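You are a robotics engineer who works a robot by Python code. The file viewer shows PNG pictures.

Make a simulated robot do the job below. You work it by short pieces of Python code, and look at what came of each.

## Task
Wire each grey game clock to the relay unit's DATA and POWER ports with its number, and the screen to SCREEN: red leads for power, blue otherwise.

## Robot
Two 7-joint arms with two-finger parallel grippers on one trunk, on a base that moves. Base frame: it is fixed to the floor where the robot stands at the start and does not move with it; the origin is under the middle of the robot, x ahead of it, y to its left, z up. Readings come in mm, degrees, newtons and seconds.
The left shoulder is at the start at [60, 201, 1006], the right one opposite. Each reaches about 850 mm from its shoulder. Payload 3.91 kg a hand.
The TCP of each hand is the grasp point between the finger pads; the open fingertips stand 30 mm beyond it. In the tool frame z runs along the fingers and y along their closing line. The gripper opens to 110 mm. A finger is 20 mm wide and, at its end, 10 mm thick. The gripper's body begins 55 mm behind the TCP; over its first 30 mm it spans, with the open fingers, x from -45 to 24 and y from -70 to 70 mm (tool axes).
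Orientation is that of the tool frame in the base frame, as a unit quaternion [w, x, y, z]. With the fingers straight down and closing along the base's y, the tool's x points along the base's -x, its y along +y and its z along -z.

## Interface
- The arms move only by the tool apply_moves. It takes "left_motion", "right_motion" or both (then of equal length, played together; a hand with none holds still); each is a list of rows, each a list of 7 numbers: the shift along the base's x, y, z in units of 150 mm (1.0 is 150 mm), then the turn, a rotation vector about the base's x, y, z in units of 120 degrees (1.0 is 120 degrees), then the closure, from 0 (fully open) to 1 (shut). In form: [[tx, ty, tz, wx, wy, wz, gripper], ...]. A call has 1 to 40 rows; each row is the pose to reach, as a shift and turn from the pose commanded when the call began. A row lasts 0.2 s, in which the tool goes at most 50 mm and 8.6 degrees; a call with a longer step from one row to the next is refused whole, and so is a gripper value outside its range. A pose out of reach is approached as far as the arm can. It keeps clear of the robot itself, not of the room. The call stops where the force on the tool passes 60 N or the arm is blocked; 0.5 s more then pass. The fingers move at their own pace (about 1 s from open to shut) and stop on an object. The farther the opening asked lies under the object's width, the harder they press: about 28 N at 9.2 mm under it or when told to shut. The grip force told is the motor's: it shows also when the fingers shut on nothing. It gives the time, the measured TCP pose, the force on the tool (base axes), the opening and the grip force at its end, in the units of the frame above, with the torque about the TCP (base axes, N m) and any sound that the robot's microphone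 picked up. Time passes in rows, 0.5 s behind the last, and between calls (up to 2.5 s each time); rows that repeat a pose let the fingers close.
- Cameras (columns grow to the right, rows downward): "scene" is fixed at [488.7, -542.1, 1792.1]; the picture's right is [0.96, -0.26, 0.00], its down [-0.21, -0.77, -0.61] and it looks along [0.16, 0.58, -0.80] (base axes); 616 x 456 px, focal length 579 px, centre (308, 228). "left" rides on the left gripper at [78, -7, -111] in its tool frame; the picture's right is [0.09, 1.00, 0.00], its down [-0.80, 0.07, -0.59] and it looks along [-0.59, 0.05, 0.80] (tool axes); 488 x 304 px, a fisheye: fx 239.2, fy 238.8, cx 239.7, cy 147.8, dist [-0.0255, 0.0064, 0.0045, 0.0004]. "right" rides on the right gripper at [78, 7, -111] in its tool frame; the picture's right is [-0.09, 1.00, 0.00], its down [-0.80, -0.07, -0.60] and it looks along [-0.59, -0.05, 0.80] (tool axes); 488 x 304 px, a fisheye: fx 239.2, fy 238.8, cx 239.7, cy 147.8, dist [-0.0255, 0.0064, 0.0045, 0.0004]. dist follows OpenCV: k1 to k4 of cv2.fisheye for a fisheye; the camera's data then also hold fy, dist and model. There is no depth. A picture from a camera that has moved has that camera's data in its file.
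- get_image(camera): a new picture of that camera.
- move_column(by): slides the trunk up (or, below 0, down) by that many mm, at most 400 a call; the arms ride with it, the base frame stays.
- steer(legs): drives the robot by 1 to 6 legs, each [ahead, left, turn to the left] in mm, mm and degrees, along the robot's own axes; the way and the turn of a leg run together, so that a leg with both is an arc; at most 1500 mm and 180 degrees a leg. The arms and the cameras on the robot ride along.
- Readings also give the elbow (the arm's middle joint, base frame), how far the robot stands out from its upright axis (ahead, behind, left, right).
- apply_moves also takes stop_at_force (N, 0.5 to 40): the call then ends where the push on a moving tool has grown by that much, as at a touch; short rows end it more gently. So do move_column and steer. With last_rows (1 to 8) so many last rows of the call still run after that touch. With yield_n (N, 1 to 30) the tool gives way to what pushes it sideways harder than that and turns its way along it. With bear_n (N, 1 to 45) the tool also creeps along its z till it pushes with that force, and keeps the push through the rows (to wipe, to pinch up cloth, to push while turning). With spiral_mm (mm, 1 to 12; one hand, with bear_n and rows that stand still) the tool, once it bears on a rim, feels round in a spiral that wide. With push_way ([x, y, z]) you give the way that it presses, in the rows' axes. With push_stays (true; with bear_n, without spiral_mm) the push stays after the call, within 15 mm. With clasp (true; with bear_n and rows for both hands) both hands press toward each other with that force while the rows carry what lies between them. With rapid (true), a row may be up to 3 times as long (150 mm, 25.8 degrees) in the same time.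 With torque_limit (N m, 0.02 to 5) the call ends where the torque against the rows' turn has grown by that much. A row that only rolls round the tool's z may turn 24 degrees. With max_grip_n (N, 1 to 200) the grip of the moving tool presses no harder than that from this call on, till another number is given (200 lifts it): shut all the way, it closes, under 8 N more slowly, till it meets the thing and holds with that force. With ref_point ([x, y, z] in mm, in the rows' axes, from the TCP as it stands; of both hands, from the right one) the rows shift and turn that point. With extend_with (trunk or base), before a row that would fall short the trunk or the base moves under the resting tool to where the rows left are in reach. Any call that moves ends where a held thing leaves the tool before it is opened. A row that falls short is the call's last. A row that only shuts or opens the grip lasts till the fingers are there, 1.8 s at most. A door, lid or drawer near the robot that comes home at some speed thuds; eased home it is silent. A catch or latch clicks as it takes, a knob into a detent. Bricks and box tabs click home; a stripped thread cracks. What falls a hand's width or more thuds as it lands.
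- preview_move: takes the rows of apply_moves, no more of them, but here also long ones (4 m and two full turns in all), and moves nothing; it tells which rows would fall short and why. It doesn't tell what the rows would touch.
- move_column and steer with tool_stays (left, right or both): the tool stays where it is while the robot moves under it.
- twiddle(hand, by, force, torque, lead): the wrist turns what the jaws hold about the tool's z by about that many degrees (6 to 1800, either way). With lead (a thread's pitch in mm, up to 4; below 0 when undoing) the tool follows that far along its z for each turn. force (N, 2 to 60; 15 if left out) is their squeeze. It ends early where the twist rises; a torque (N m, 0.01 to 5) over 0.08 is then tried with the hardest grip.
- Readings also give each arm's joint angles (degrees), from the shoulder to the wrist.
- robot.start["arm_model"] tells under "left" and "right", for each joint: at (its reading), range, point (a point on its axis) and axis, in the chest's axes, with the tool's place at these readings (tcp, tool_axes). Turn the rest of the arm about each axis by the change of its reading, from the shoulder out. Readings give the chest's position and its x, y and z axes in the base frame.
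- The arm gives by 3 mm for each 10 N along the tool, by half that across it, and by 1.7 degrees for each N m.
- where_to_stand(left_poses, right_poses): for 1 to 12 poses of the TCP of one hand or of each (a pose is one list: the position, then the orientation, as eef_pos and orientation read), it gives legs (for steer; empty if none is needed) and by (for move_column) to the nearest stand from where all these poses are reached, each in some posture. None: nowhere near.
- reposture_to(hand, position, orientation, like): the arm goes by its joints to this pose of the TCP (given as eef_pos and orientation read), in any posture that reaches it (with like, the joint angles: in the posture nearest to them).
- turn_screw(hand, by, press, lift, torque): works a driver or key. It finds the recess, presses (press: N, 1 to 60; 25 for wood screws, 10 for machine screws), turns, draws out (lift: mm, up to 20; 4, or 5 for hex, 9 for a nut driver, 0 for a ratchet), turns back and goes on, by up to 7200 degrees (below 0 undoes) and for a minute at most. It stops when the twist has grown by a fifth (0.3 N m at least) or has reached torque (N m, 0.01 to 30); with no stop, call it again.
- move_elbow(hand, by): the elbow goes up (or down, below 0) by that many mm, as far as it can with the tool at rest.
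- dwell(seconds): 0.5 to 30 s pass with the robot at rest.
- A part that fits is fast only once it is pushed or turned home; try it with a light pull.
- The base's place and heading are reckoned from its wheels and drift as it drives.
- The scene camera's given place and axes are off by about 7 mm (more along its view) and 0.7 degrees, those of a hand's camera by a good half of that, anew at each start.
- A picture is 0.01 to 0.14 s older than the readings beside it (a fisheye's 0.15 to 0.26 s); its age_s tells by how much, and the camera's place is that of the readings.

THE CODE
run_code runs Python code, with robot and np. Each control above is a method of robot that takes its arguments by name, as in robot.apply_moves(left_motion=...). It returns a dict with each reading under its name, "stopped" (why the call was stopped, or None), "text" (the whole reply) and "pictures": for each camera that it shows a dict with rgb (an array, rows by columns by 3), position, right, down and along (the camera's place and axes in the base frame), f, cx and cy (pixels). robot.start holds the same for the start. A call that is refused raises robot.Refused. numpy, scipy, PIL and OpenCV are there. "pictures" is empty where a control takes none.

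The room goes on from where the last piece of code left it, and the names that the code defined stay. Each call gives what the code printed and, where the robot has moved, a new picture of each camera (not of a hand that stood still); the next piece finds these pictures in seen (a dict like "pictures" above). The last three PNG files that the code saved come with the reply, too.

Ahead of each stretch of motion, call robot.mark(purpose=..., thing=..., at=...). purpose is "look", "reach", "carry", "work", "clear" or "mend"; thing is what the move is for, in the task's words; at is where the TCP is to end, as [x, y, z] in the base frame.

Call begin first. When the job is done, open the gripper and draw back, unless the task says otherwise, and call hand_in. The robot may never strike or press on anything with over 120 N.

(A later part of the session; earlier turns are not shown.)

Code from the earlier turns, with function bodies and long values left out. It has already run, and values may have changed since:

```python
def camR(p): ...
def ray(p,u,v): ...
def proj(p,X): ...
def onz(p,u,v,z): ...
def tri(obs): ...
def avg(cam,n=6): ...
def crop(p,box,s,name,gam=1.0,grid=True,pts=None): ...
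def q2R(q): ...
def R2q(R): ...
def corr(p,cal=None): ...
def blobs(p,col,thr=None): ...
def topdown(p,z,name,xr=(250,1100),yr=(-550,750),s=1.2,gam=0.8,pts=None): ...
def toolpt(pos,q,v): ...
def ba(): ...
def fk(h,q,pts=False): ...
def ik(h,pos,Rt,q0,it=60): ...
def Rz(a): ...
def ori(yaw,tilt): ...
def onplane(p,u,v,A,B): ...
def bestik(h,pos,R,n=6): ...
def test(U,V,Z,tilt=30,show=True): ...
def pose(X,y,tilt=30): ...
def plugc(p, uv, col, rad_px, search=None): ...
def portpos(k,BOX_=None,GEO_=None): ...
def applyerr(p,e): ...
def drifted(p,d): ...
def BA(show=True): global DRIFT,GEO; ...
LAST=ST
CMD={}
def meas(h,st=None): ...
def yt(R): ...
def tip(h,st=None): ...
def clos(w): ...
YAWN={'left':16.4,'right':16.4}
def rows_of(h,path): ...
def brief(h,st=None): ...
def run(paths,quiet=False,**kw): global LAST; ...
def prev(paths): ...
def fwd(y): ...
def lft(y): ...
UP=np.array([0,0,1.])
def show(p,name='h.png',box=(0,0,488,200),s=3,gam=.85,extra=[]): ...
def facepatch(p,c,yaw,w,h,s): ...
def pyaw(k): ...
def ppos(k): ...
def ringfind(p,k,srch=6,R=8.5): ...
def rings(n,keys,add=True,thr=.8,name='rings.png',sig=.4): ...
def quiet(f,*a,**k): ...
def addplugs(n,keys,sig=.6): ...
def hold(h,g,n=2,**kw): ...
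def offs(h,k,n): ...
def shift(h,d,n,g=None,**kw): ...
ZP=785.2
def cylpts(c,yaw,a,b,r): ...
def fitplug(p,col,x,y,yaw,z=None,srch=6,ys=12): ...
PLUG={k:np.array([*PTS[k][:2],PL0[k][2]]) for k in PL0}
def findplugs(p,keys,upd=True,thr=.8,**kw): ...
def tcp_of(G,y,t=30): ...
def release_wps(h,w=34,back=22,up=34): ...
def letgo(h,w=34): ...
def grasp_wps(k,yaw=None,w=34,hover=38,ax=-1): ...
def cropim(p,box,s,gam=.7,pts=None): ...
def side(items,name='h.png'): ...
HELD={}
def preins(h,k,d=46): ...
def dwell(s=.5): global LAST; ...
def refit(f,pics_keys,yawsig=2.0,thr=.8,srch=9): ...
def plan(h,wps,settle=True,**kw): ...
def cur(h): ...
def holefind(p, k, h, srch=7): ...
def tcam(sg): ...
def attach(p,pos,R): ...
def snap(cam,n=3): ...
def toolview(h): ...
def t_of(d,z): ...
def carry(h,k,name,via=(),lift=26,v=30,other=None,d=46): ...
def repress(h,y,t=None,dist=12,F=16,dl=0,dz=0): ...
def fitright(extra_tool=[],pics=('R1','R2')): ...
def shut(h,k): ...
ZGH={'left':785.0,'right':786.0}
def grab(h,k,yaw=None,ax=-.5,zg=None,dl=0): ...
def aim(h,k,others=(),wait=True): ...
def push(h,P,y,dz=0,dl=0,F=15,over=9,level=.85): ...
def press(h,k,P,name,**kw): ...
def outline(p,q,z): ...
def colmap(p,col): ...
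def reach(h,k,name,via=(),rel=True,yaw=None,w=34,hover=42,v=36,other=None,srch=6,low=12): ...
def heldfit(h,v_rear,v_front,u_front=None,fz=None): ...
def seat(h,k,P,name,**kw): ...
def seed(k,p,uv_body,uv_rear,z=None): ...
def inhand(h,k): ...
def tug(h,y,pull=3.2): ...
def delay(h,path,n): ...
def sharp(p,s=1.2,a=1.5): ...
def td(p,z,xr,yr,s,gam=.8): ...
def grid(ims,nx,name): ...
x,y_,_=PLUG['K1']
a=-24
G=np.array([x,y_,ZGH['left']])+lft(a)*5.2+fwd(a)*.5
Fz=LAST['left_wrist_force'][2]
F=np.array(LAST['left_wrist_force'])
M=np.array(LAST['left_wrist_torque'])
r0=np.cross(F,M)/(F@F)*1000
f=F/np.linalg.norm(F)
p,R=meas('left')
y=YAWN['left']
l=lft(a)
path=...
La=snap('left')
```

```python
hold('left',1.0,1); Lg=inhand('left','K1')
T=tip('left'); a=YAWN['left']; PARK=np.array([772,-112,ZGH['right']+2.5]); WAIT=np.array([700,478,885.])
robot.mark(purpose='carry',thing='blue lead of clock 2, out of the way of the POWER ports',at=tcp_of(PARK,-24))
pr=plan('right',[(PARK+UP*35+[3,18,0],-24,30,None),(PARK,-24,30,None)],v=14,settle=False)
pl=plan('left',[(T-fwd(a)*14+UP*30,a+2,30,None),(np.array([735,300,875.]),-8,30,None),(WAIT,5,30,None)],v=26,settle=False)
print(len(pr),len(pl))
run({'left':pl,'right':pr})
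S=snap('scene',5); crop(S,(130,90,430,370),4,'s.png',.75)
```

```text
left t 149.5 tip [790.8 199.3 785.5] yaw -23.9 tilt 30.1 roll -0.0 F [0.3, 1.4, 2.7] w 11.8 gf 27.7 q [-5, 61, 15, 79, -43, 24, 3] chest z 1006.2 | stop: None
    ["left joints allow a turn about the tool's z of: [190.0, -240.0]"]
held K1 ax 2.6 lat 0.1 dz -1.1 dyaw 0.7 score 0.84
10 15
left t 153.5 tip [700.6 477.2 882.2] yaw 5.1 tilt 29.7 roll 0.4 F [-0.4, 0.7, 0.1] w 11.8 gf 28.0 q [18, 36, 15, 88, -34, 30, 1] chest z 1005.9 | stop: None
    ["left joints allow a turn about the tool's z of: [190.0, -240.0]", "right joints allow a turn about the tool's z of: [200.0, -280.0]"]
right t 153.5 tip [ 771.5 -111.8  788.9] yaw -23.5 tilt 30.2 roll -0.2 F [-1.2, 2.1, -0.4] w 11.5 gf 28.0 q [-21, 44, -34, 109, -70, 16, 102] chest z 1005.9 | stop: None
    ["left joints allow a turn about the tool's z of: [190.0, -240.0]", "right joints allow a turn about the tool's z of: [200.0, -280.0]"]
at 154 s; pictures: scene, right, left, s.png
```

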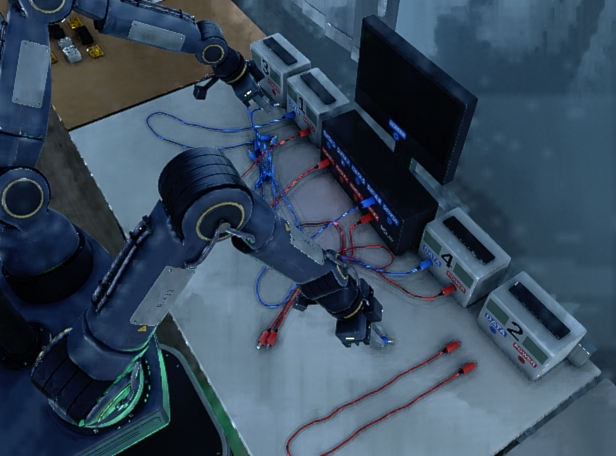

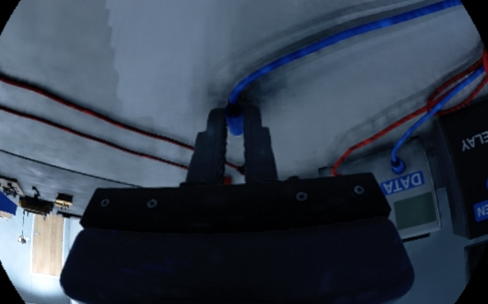

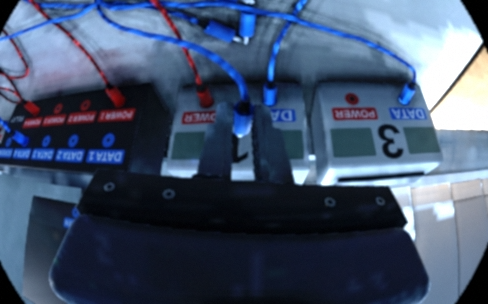

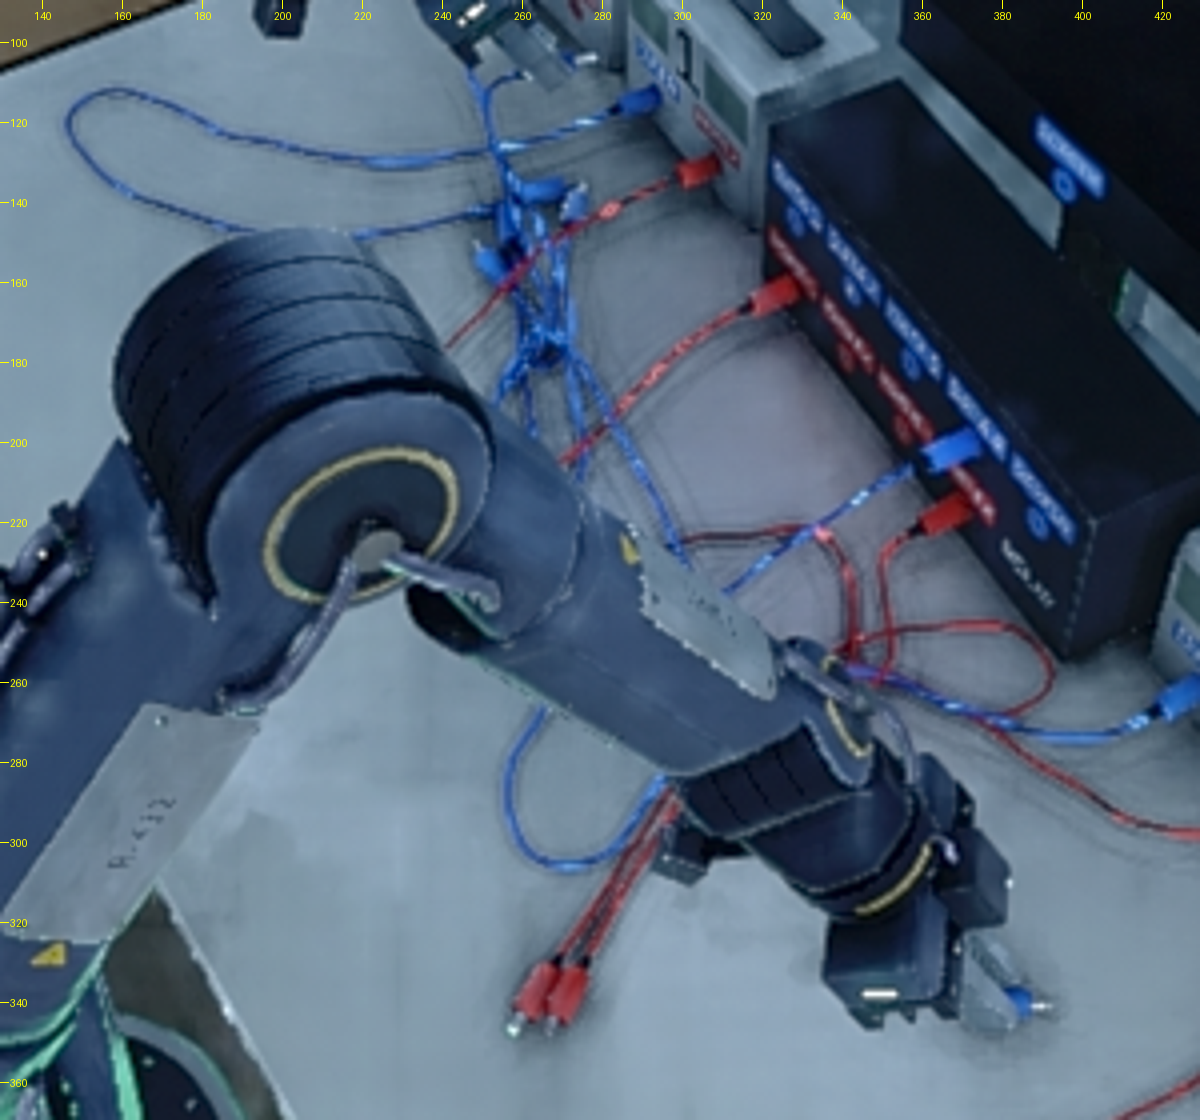

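```python
dwell(); brief('left'); brief('right')
La=snap('left',6); S=snap('scene',8)
crop(sharp(La,1.5,1.2),(0,0,430,130),4,'l.png',.85)
crop(sharp(S,1,.8),(225,100,305,210),12,'s.png',.75)
```

```text
left t 154.0 tip [700.7 477.2 882.3] yaw 5.0 tilt 29.8 roll 0.5 F [0.2, 0.0, -0.2] w 11.8 gf 28.2 q [18, 36, 15, 88, -34, 30, 1] chest z 1005.9 | stop: None
right t 154.0 tip [ 771.5 -111.8  788.9] yaw -23.5 tilt 30.2 roll -0.2 F [0.3, 0.4, -0.3] w 11.5 gf 27.8 q [-21, 44, -34, 109, -70, 16, 102] chest z 1005.9 | stop: None
at 154 s; pictures: scene, l.png, s.png
```

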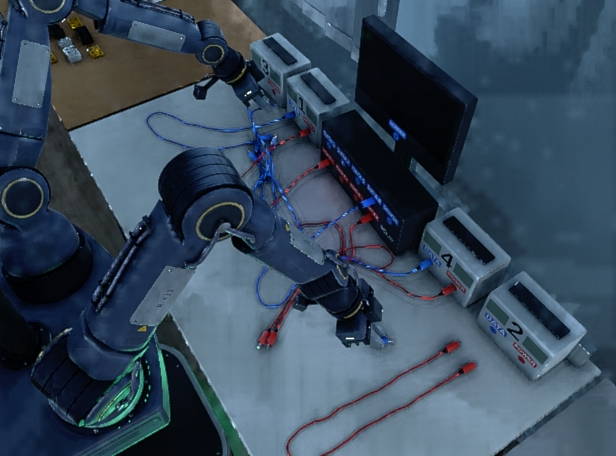

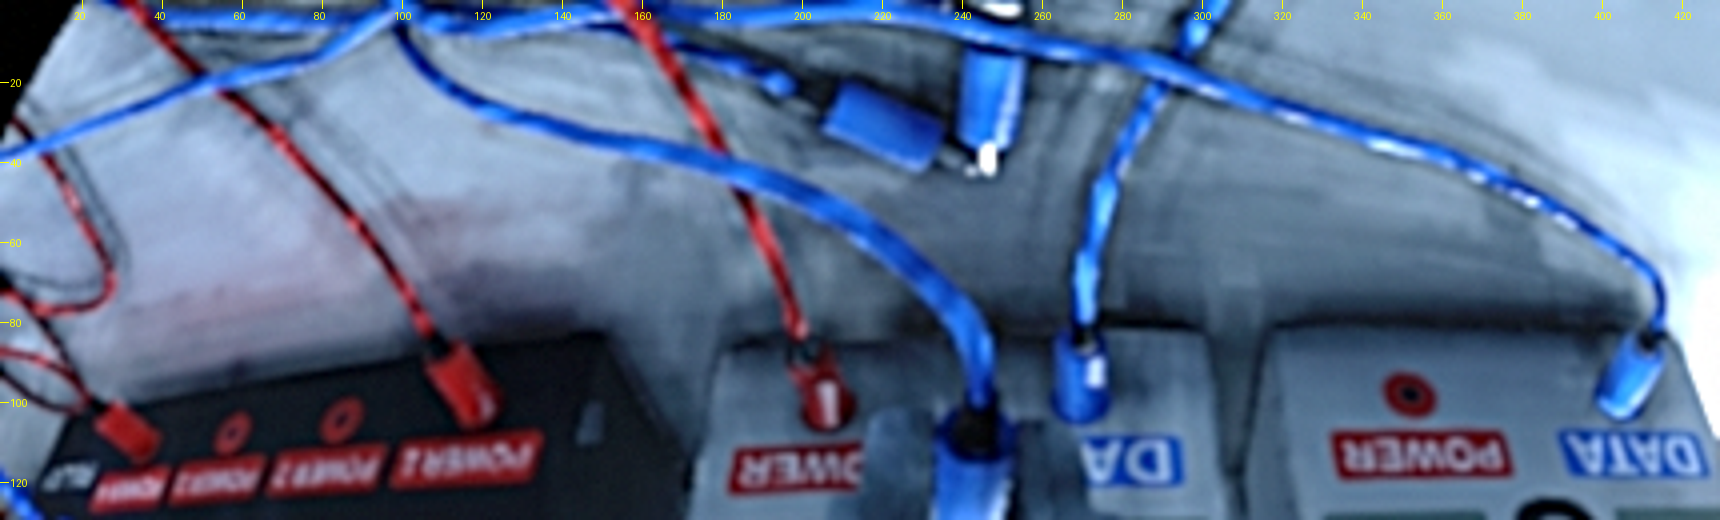

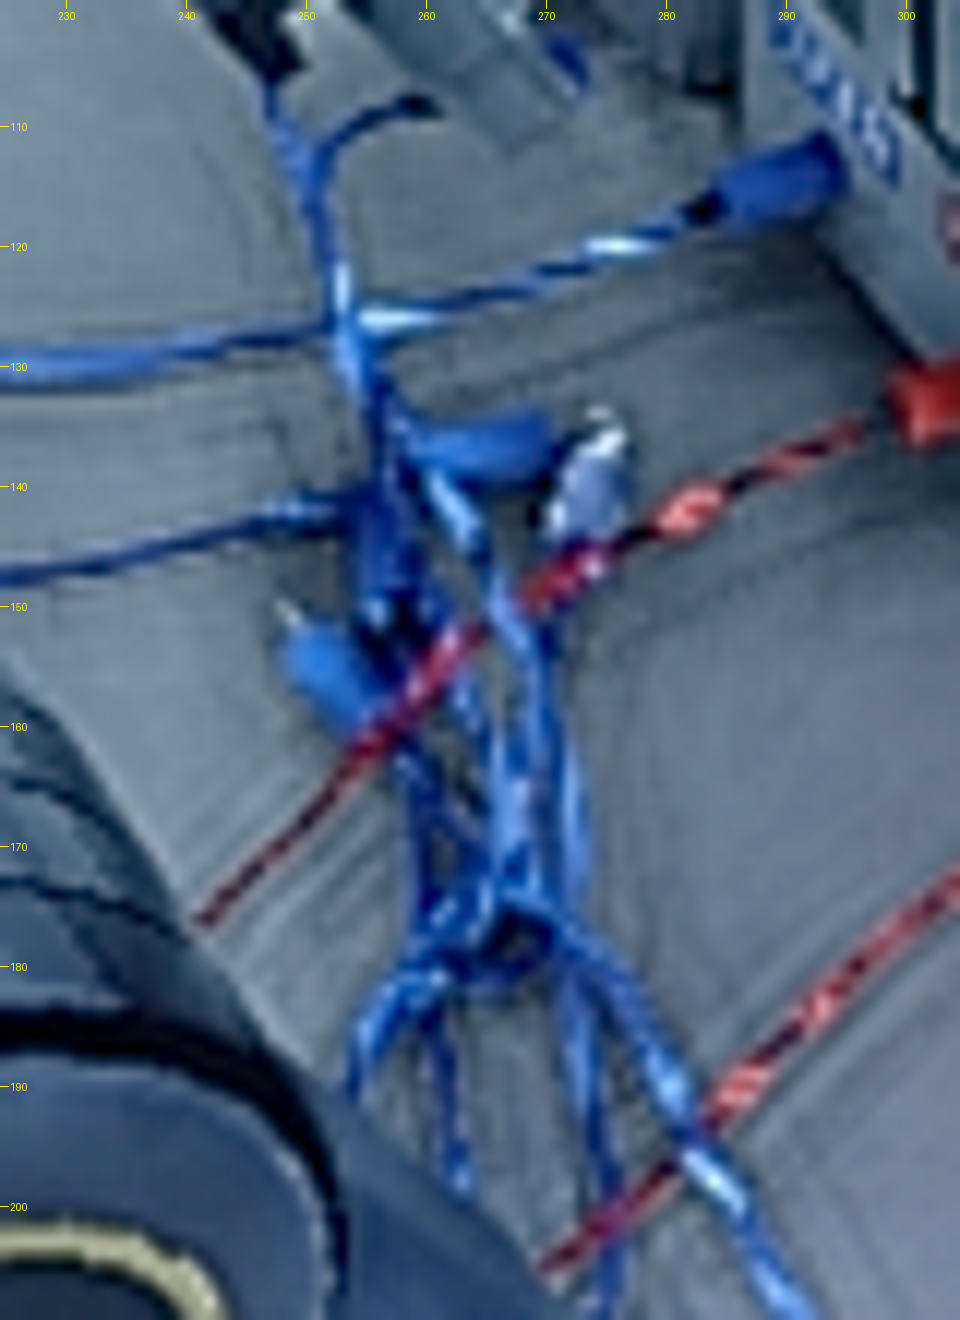

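```python
seed('F1',S,(262.3,336.5),(268,328)); seed('F2',S,(271.3,337.5),(275.5,328))
letgo('right')
Xm=np.r_[(PLUG['F1'][:2]+PLUG['F2'][:2])/2,ZP]; a=(PLUG['F1'][2]+PLUG['F2'][2])/2; print(Xm,a)
robot.mark(purpose='reach',thing='red lead for clock 3, first plug',at=tcp_of(Xm,a))
pr=plan('right',release_wps('right',back=10,up=45)+[(np.array([660,-110,870.]),(a-24)/2,30,None),(Xm-fwd(a)*25+UP*50,a,30,clos(28))],v=30,settle=False)
print(len(pr)); r=prev({'right':pr})
if 'every row' in r['text']:
    run({'right':pr}); dwell(); Ra=snap('right',5); findplugs(Ra,['F1','F2'],z=786.3,thr=.6)
    crop(Ra,(150,0,330,140),6,'h.png',.65,pts=np.vstack([outline(Ra,PLUG[k],786.3) for k in('F1','F2')]))
```

```text
F1 [ 565.   -48.8 -126.2] score 0.72 change [ 4.5 -2.5  9.1] 
F2 [ 571.7  -50.8 -170.3] score 0.76 change [ -4.9   2.1 -44.3] 
[568.34605897 -49.79904195 785.2       ] -148.26325627500682
20
every row is in reach
right t 160.4 tip [590.7 -37.  837.1] yaw -148.4 tilt 30.2 roll 0.1 F [-0.2, -0.2, 0.3] w 28.7 gf 0.1 q [-36, 50, -42, 96, 5, 74, 165] chest z 1005.2 | stop: None
    ["right joints allow a turn about the tool's z of: [60.0, -360.0]"]
F1 [ 562.1  -48.  -132.7] score 0.65 change [-3.   0.7 -6.5] 
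F2 [ 569.9  -52.1 -207.7] score 0.77 change [ -1.8  -1.2 -37.4]
at 161 s; pictures: scene, right, h.png
```

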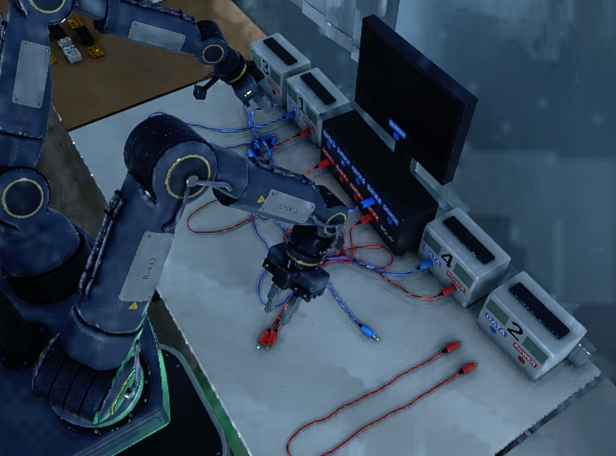

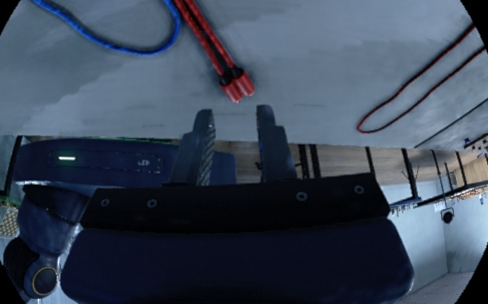

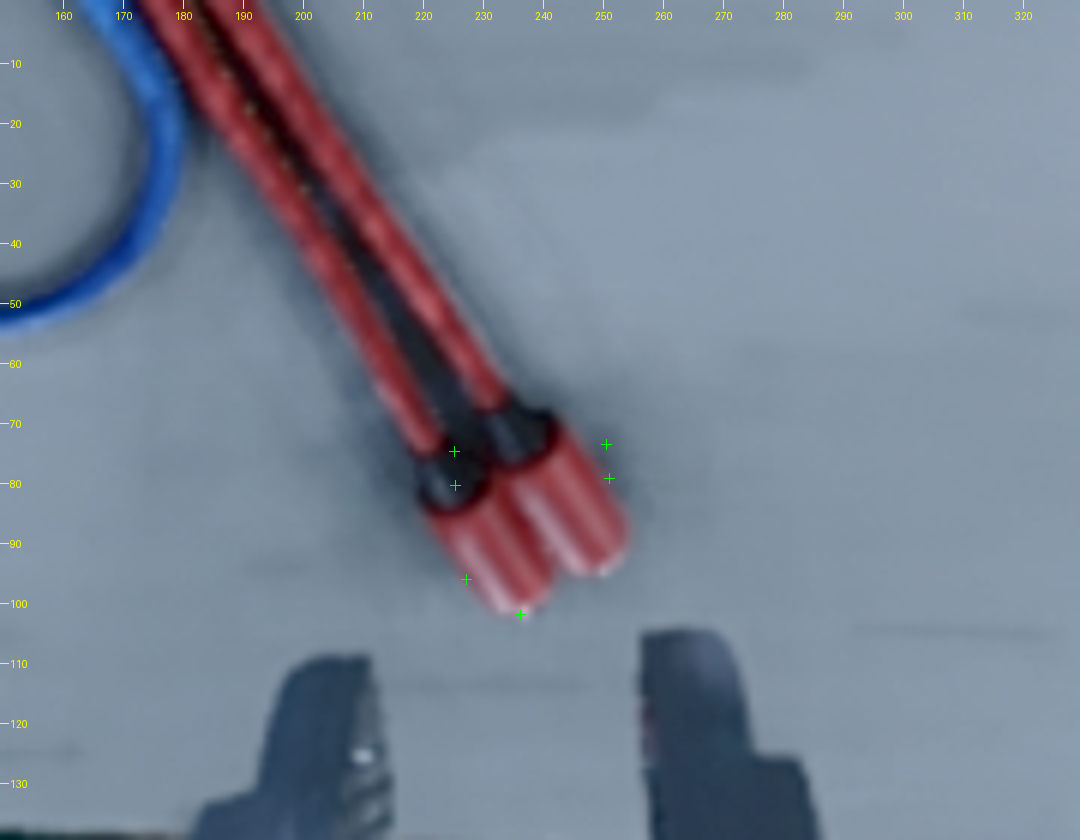

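```python
pc=corr(Ra)
def byends(p,rear,front,z=786.3):
    pc=corr(p); r_=onz(pc,*rear,z); f_=onz(pc,*front,z+6.1); d=f_-r_
    print('len',np.linalg.norm(d[:2]).round(1)); return np.r_[((r_+f_)/2)[:2],np.degrees(np.arctan2(d[1],d[0]))]
PLUG['F1']=byends(Ra,(225.3,79.8),(235.8,101.5)); PLUG['F2']=byends(Ra,(236.3,72.3),(248.3,95.2)); print(PLUG['F1'],PLUG['F2'])
a=-129; O=np.r_[PLUG['F2'][:2],0]
for nm,L in(('F1',[(219,72),(213,60),(206.5,47),(199,33)]),('F2',[(230,63),(222,52),(213,39),(205,27)])):
    for z in(785,782.5):
        print(nm,z,[np.round([(onz(pc,*uv,z)-O)@fwd(a),(onz(pc,*uv,z)-O)@lft(a)],1).tolist() for uv in L])
print((np.r_[PLUG['F1'][:2],0]-O)@fwd(a),(np.r_[PLUG['F1'][:2],0]-O)@lft(a))
```

```text
len 26.8
len 27.3
[ 562.33873142  -47.65622387 -134.25752348] [ 575.50286986  -52.67118193 -130.50015201]
F1 785 [[-19.3, -12.8], [-34.5, -10.2], [-49.4, -7.6], [-64.1, -5.3]]
F1 782.5 [[-16.8, -14.2], [-32.3, -11.5], [-47.5, -8.8], [-62.4, -6.5]]
F2 785 [[-25.1, 0.1], [-39.2, 0.1], [-54.2, 0.5], [-66.8, 1.1]]
F2 782.5 [[-22.7, -1.0], [-37.0, -1.0], [-52.3, -0.6], [-65.2, -0.0]]
4.387106341968103 -13.386472391206144
at 161 s; pictures: none, as the robot has not moved
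```

```python
a=-130; O=np.r_[PLUG['F2'][:2],0]; G=O-fwd(a)*27+UP*786.6
robot.mark(purpose='work',thing='two touching red plugs, slid apart',at=tcp_of(G,a))
run({'right':plan('right',[(G+UP*18,a,30,clos(13)),(G+UP*7,a,30,None)],v=12,w=6,settle=False)})
run({'right':plan('right',[(G-UP*3,a,30,None)],v=2,ease=False)},stop_at_force=3)
Ra=snap('right'); side([(Ra,(170,50,310,170),4)])
```

```text
right t 162.5 tip [591.  -32.6 793. ] yaw -130.3 tilt 29.9 roll 0.1 F [0.0, 0.4, -0.1] w 12.8 gf 0.0 q [-38, 56, -39, 99, 0, 64, 155] chest z 1005.5 | stop: None
    ["right joints allow a turn about the tool's z of: [70.0, -360.0]"]
right t 164.0 tip [591.8 -33.9 788.6] yaw -129.6 tilt 29.9 roll 0.1 F [0.4, -0.7, 0.9] w 12.7 gf 0.1 q [-38, 57, -39, 98, 0, 64, 155] chest z 1005.5 | stop: stopped in row 5 (right hand): the force on the tool changed by as much as was asked; the commanded pose now lies on the row's line, as far along as the tool got
    ["right joints allow a turn about the tool's z of: [70.0, -360.0]", "stopped in row 5 (right hand): the force on the tool changed by as much as was asked; the commanded pose now lies on the row's line, as far along as the tool got"]
at 164 s; pictures: scene, right, h.png
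```

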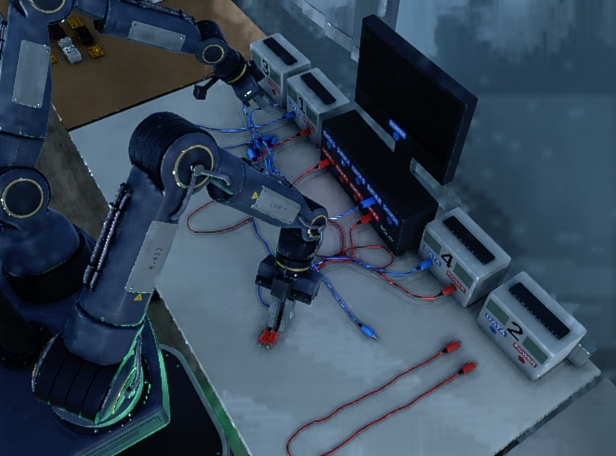

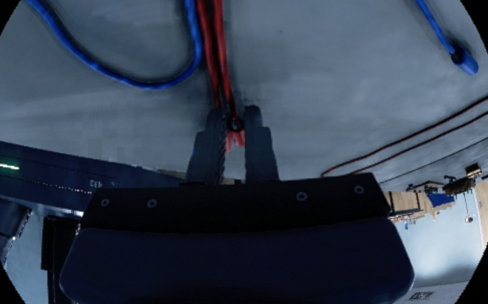

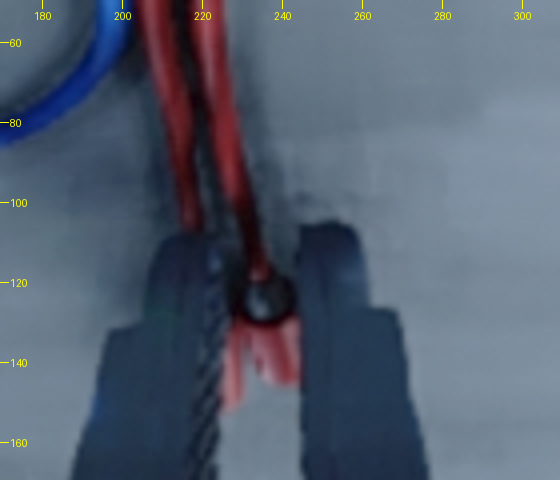

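```python
p,R=meas('right'); CMD['right']=(p,R); y=YAWN['right']
path=[(p-UP*1.2,R,clos(13),y)]+[(p-UP*1.2,R,clos(w),y) for w in(22,33,44,56,56,56)]
run({'right':path})
G=np.r_[PLUG['F2'][:2],ZGH['right']]; T=tip('right')
robot.mark(purpose='reach',thing='red lead for clock 3, first plug',at=tcp_of(G,a))
run({'right':plan('right',[(T+UP*11,a,30,None),(G-fwd(a)*10+UP*16,a,30,clos(24))],v=8,settle=False)}); dwell()
Ra=snap('right'); findplugs(Ra,['F2'],z=786.3,thr=.6); side([(Ra,(150,50,310,170),5,outline(Ra,PLUG['F2'],786.3))])
```

```text
right t 166.0 tip [594.2 -32.6 787.6] yaw -129.7 tilt 30.3 roll -0.0 F [1.5, -1.4, 5.2] w 55.5 gf 0.1 q [-38, 57, -39, 98, 0, 64, 155] chest z 1005.5 | stop: None
    ["right joints allow a turn about the tool's z of: [70.0, -360.0]"]
right t 167.3 tip [579.6 -44.7 801.4] yaw -130.0 tilt 29.9 roll 0.1 F [-1.0, 0.2, 0.4] w 24.3 gf 0.0 q [-39, 54, -41, 102, 0, 63, 155] chest z 1005.5 | stop: None
    ["right joints allow a turn about the tool's z of: [70.0, -360.0]"]
F2 [ 576.4  -52.2 -125.3] score 0.77 change [0.9 0.4 5.2]
at 168 s; pictures: scene, right, h.png
```

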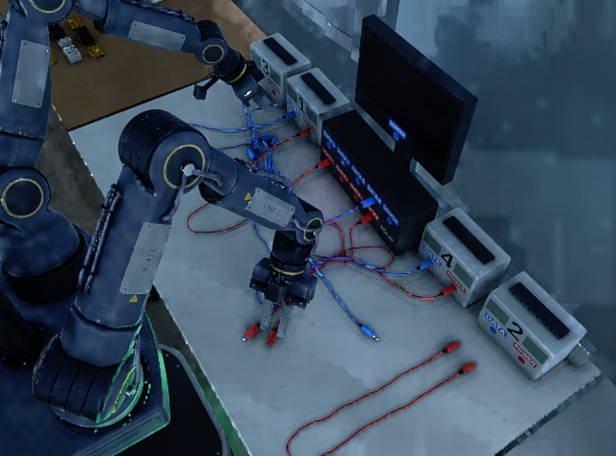

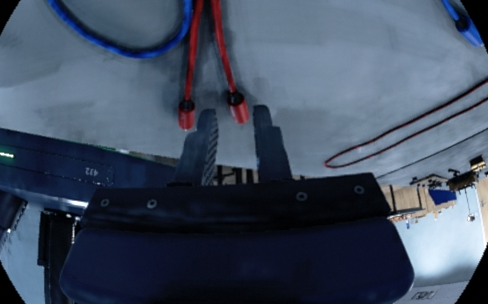

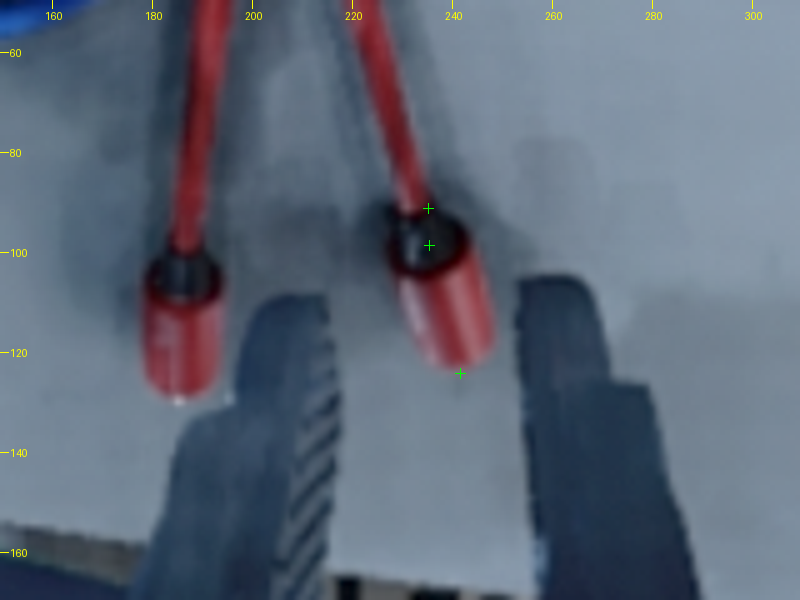

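```python
Rg=grab('right','F2',ax=-1)
HELD['right']['endyaw']=pyaw('P3')
carry('right','P3','red lead to relay POWER 3',via=[(np.array([605,-50,858.]),-92,30,None),(np.array([660,60,882.]),-42,30,None),(np.array([712,185,868.]),2,30,None),(np.array([762,203,826.]),12,30,None)],lift=30,v=30)
X,Xz,Rp=aim('right','P3',['P2','D1','SC'])
```

```text
right t 169.9 tip [577.6 -51.8 785.8] yaw -125.3 tilt 29.6 roll -0.0 F [0.0, -0.8, -0.3] w 11.3 gf 27.9 q [-39, 55, -40, 105, -2, 59, 152] chest z 1005.5 | stop: None
    ["right joints allow a turn about the tool's z of: [80.0, -360.0]"]
held F2 ax -1.9 lat -0.4 dz 0.8 dyaw -1.2 score 0.71
right t 174.7 tip [793.  207.5 807.5] yaw 13.2 tilt 29.9 roll -0.3 F [-0.3, -0.7, 0.4] w 11.3 gf 27.7 q [-30, 60, -12, 78, -46, 29, 62] chest z 1005.4 | stop: None
    ["right joints allow a turn about the tool's z of: [180.0, -240.0]"]
P2 [311.7 142.2] score 0.91 left,up (np.float64(1.0), np.float64(-0.2)) 
D1 [386.2 194.2] score 0.65 left,up (np.float64(2.6), np.float64(-1.1)) REJ
SC [103.5 206.5] score 0.27 left,up (np.float64(-6.1), np.float64(-3.1)) REJ
hole P3 [241.2 146.6] score 0.82 left 1.0 up -0.2 | at port height: fwd -0.6 left 1.0
plug line [[232.9, 100.0], [236.9, 136.3], [240.0, 146.2]] F [0.4, -0.4, 0.9]
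at 175 s; pictures: scene, right, h.png
```

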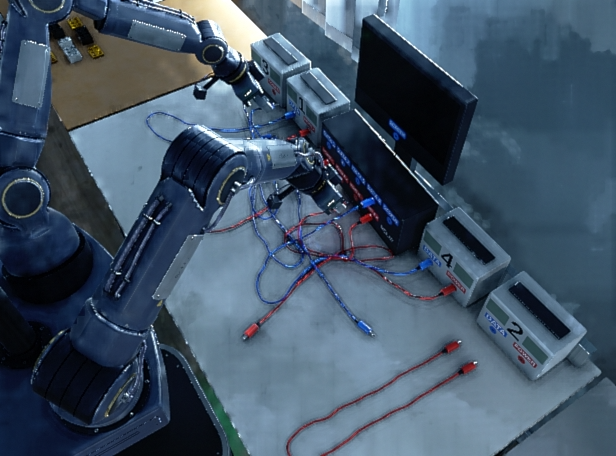

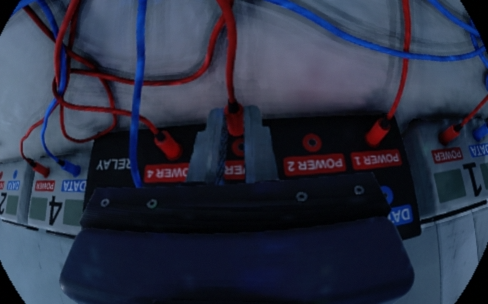

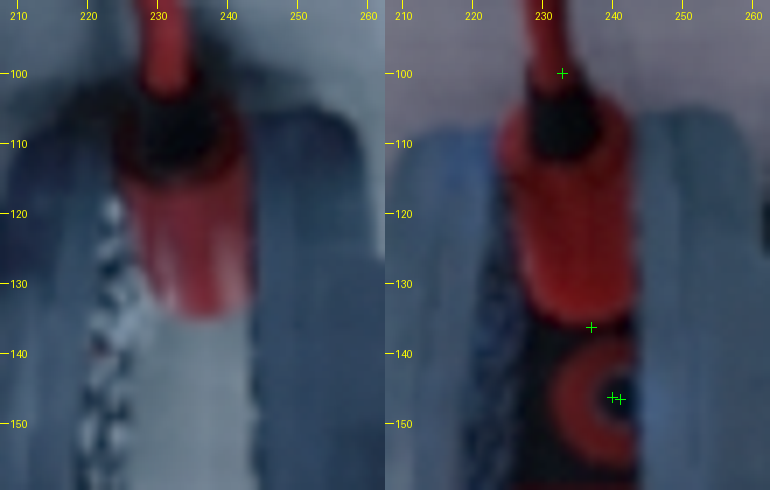

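```python
heldfit('right',101.5,136,236,fz=.2)
ok=seat('right','P3',(X+Xz)/2,'red lead into relay POWER 3',over=10,level=.6)
```

```text
front 10.7 ahead, 1.7 up, pitch 4.6, lat -0.6
to go 33.6, lat 1.6, up -0.4, tilt 27.2
right t 177.8 tip [820.9 215.5 809.2] yaw 13.0 tilt 26.6 roll -0.1 F [-2.4, -1.0, 0.8] w 11.3 gf 27.7 q [-24, 64, -5, 67, -41, 38, 52] chest z 1005.4 | stop: stopped in row 10 (right hand): the force on the tool changed by as much as was asked; the commanded pose now lies on the row's line, as far along as the tool got
    ["right joints allow a turn about the tool's z of: [170.0, -230.0]", 'heard: snap', "stopped in row 10 (right hand): the force on the tool changed by as much as was asked; the commanded pose now lies on the row's line, as far along as the tool got"]
barrel to face 3.6 lat 0.5 up -1.3 torque [-0.03, 0.07, -0.04]
tug: went 0.3, pull 6.0 N []
OK
at 178 s; pictures: scene, right, h.png
```

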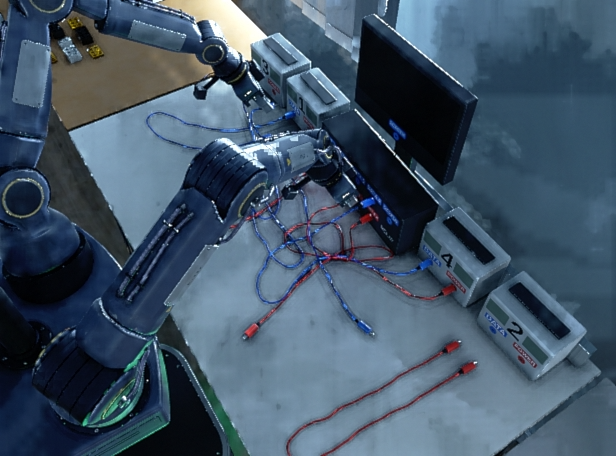

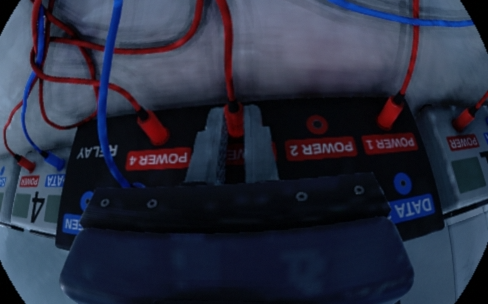

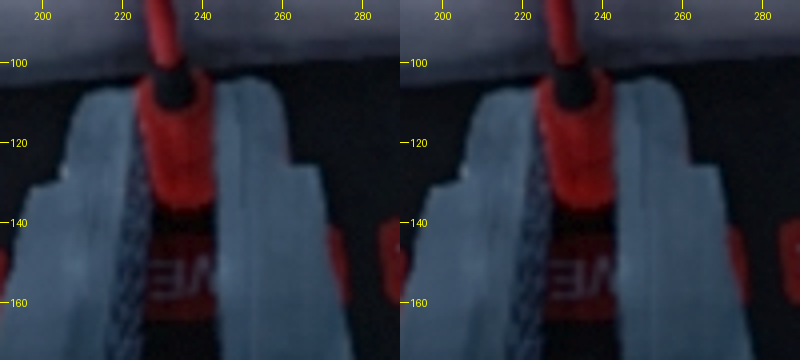

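```python
S=snap('scene'); findplugs(S,['I1','I2'])
PLUG['I2'][:2]+=lft(13)[:2]*2.5; PLUG['I1'][:2]+=lft(13)[:2]*2.5
letgo('right')
Ra=reach('right','I2','red lead for clock 2, first plug',via=[(np.array([765,170,895.]),13,30,None),(np.array([800,-30,890.]),13,30,None)],w=32,v=40)
```

```text
I1 [ 899.8 -162.9   13.5] score 0.97 change [0. 0. 0.] 
I2 [ 911.  -210.    13.7] score 0.95 change [-0.1 -0.1  0. ] 
right t 184.4 tip [ 904.5 -208.3  798.1] yaw 13.8 tilt 29.6 roll 0.0 F [0.3, -0.3, -0.3] w 32.8 gf 0.0 q [32, 45, 11, 78, -28, 24, -7] chest z 1006.1 | stop: None
    ["right joints allow a turn about the tool's z of: [240.0, -190.0]"]
I2 [ 908.1 -207.7   13.1] score 0.79 change [-2.3 -0.2 -0.6]
at 185 s; pictures: scene, right, h.png
```

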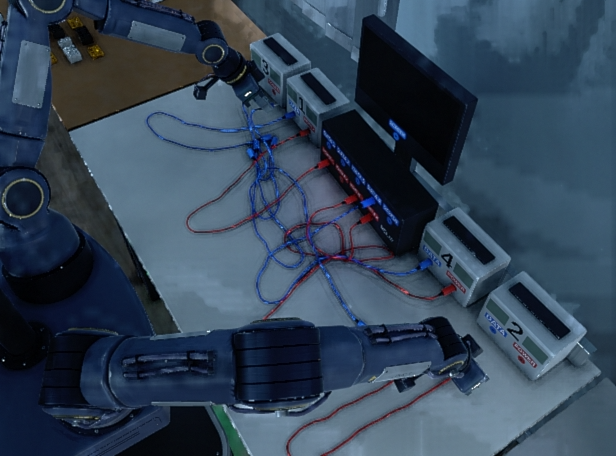

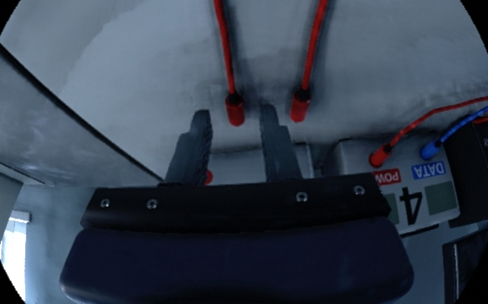

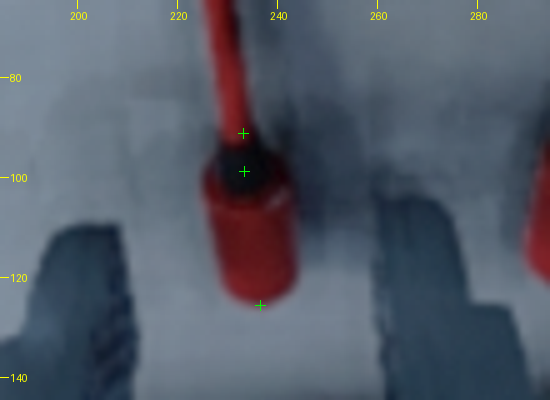

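```python
Rg=grab('right','I2',ax=0)
carry('right','c2P','red lead to clock 2 POWER',lift=20,v=18)
X,Xz,Rp=aim('right','c2P',['c2D'])
```

```text
right t 186.4 tip [ 906.2 -208.5  785.3] yaw 12.9 tilt 29.8 roll -0.2 F [0.6, 0.7, -0.7] w 11.3 gf 28.3 q [31, 46, 9, 77, -29, 22, -6] chest z 1006.1 | stop: None
    ["right joints allow a turn about the tool's z of: [240.0, -190.0]"]
held I2 ax 1.8 lat -0.8 dz 0.9 dyaw -1.1 score 0.71
right t 187.9 tip [ 960.9 -244.9  807.6] yaw 18.4 tilt 30.1 roll 0.2 F [0.1, -0.3, -0.3] w 11.3 gf 28.4 q [38, 54, 20, 56, -25, 38, -23] chest z 1006.1 | stop: None
    ["right joints allow a turn about the tool's z of: [230.0, -160.0]"]
c2D [326.3 140.3] score 0.95 left,up (np.float64(3.0), np.float64(-0.7)) 
hole c2P [244.4 145.7] score 0.92 left 2.5 up -1.1 | at port height: fwd -2.4 left 2.6
plug line [[233.3, 103.2], [237.5, 138.6], [240.2, 147.1]] F [-0.3, -0.7, -0.2]
at 189 s; pictures: scene, right, h.png
```

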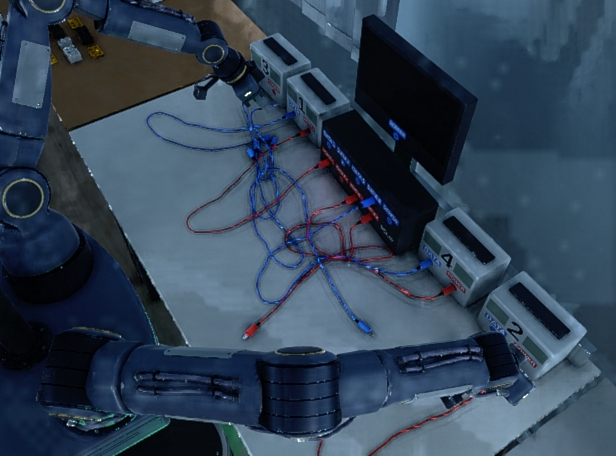

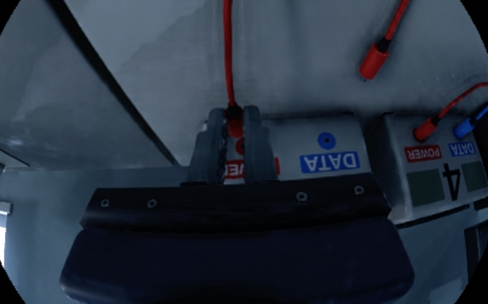

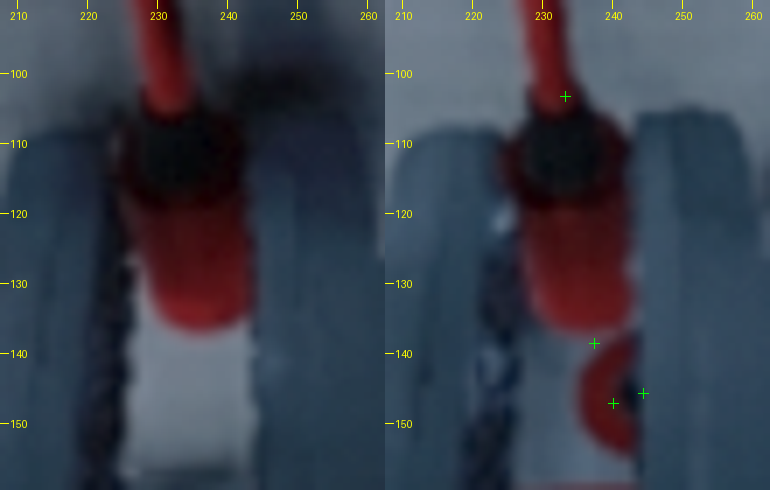

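```python
heldfit('right',104,137.3,236.2,fz=.4)
ok=seat('right','c2P',(X+Xz)/2+lft(18)*.2,'red lead into clock 2 POWER',over=14,level=.6,y=17.8)
```

```text
front 13.4 ahead, 1.4 up, pitch 2.9, lat -0.7
to go 31.7, lat 5.0, up -1.0, tilt 28.3
right t 191.3 tip [ 986.5 -231.9  807.4] yaw 17.9 tilt 27.7 roll -0.1 F [-2.3, -1.8, 1.4] w 11.3 gf 28.4 q [33, 60, 18, 44, -25, 46, -22] chest z 1006.1 | stop: stopped in row 11 (right hand): the force on the tool changed by as much as was asked; the commanded pose now lies on the row's line, as far along as the tool got
    ["right joints allow a turn about the tool's z of: [220.0, -160.0]", 'heard: snap', "stopped in row 11 (right hand): the force on the tool changed by as much as was asked; the commanded pose now lies on the row's line, as far along as the tool got"]
barrel to face 2.8 lat 1.1 up -0.1 torque [-0.07, 0.07, -0.03]
tug: went -0.8, pull 3.0 N []
OK
at 192 s; pictures: scene, right, h.png
```

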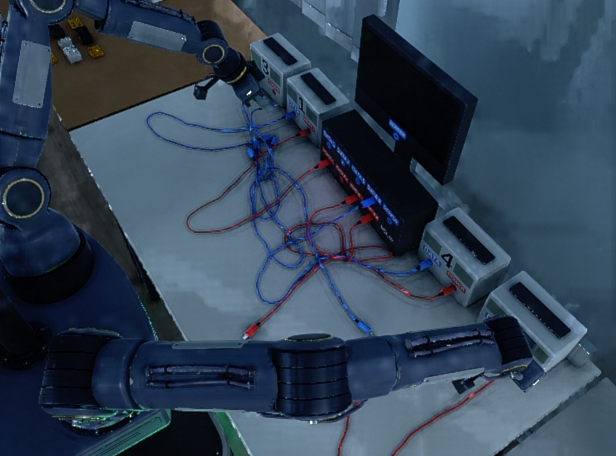

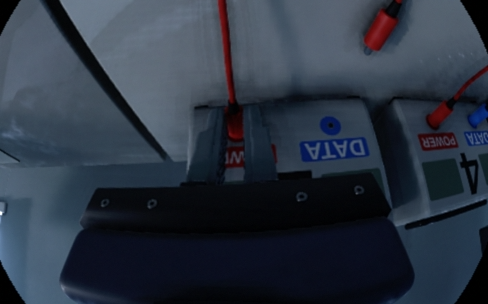

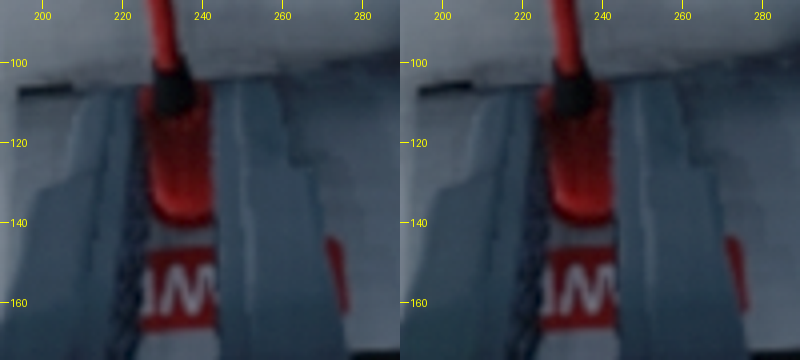

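```python
Rq=snap('right'); refit('c2',[(Rq,['c2D'])],yawsig=.7)
seed('I1',Rq,(380.5,32),(392,10),z=786.3)
letgo('right')
Ra=reach('right','I1','red lead of clock 2, second plug',w=32,v=30)
```

```text
c2 [ 990.  -191.5   18.2] change [-2.5  2.8  0. ] used ['c2D'] res [-0.  0.]
I1 [ 898.  -160.4    7.2] score 0.95 change [-2.3 -1.7 -5. ] 
right t 195.1 tip [ 892.9 -161.8  796.6] yaw 7.5 tilt 29.6 roll 0.3 F [-0.3, -0.6, -0.4] w 32.2 gf 0.0 q [18, 44, -1, 83, -31, 19, 11] chest z 1007.1 | stop: None
    ["right joints allow a turn about the tool's z of: [230.0, -210.0]"]
I1 [ 897.  -160.3    7.3] score 0.81 change [-0.9  0.1  0.2]
at 196 s; pictures: scene, right, h.png
```

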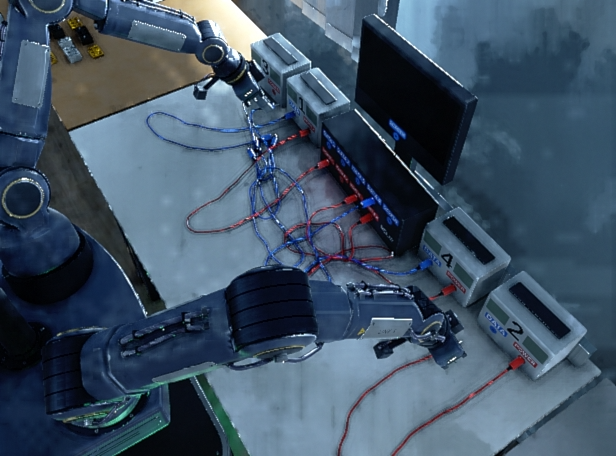

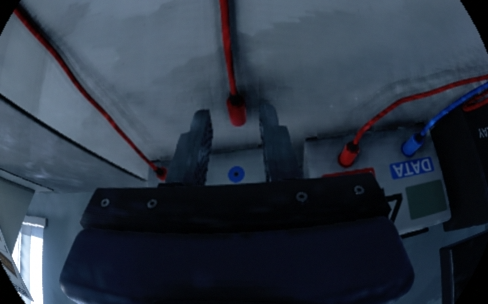

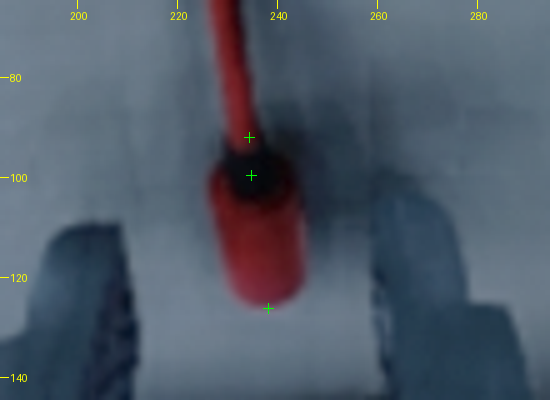

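```python
Rg=grab('right','I1',ax=0)
carry('right','P2','red lead to relay POWER 2',via=[(np.array([825,-100,900.]),10,30,None),(np.array([745,70,925.]),13,30,None),(np.array([730,215,890.]),13,30,None),(np.array([755,262,830.]),13,30,None)],lift=35,v=34)
X,Xz,Rp=aim('right','P2',['D1'])
```

```text
right t 197.1 tip [ 897.6 -161.9  786.4] yaw 7.0 tilt 29.9 roll -0.1 F [-0.7, 0.1, 0.7] w 11.3 gf 28.0 q [18, 46, -3, 82, -32, 18, 12] chest z 1007.1 | stop: None
    ["right joints allow a turn about the tool's z of: [230.0, -210.0]"]
held I1 ax 1.6 lat -0.8 dz 0.2 dyaw -1.1 score 0.72
right t 202.0 tip [774.9 267.  810.4] yaw 12.8 tilt 29.9 roll 0.0 F [0.5, -0.5, -0.1] w 11.3 gf 27.8 q [-33, 66, -8, 70, -46, 36, 65] chest z 1005.8 | stop: None
    ["right joints allow a turn about the tool's z of: [170.0, -250.0]"]
D1 [324.3 194.8] score 0.20 left,up (np.float64(6.1), np.float64(-6.1)) REJ
hole P2 [241. 146.] score 0.83 left 1.0 up -0.7 | at port height: fwd -1.5 left 1.1
plug line [[233.3, 102.2], [237.4, 137.6], [240.3, 147.2]] F [-0.4, 0.4, 0.6]
at 203 s; pictures: scene, right, h.png
```

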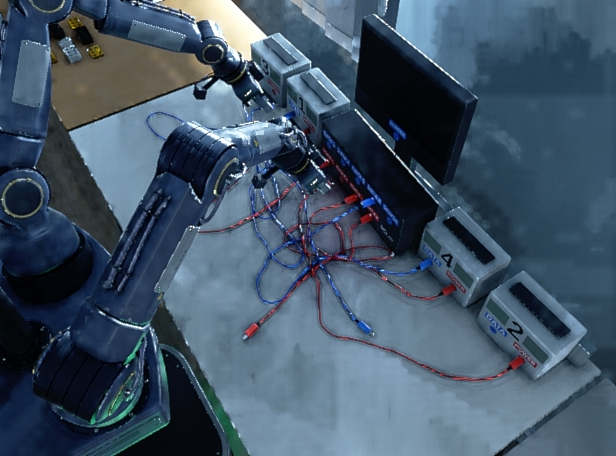

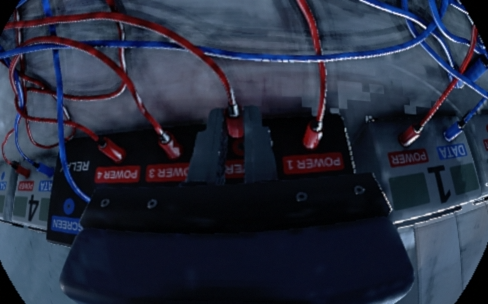

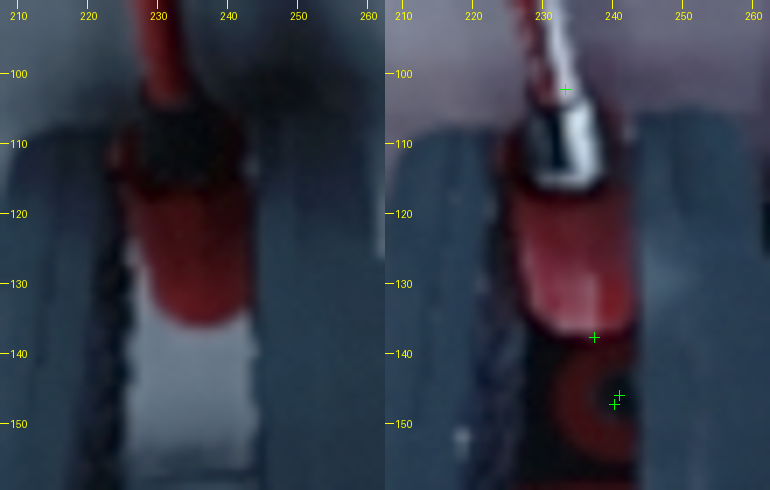

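```python
heldfit('right',103.3,137.3,235.8,fz=0)
ok=seat('right','P2',(X+Xz)/2,'red lead into relay POWER 2',over=10,level=.6)
```

```text
front 13.2 ahead, 1.6 up, pitch 4.8, lat -1.0
to go 34.2, lat 1.6, up -2.1, tilt 27.1
right t 205.0 tip [795.2 273.1 806.3] yaw 12.9 tilt 26.4 roll -0.3 F [-2.9, -0.8, -0.1] w 11.3 gf 28.4 q [-29, 69, -4, 60, -42, 43, 56] chest z 1005.8 | stop: stopped in row 10 (right hand): the force on the tool changed by as much as was asked; the commanded pose now lies on the row's line, as far along as the tool got
    ["right joints allow a turn about the tool's z of: [160.0, -240.0]", "stopped in row 10 (right hand): the force on the tool changed by as much as was asked; the commanded pose now lies on the row's line, as far along as the tool got"]
barrel to face 12.7 lat 0.2 up 1.7 torque [-0.02, 0.09, 0.02]
NOT SEATED
at 205 s; pictures: scene, right, h.png
```

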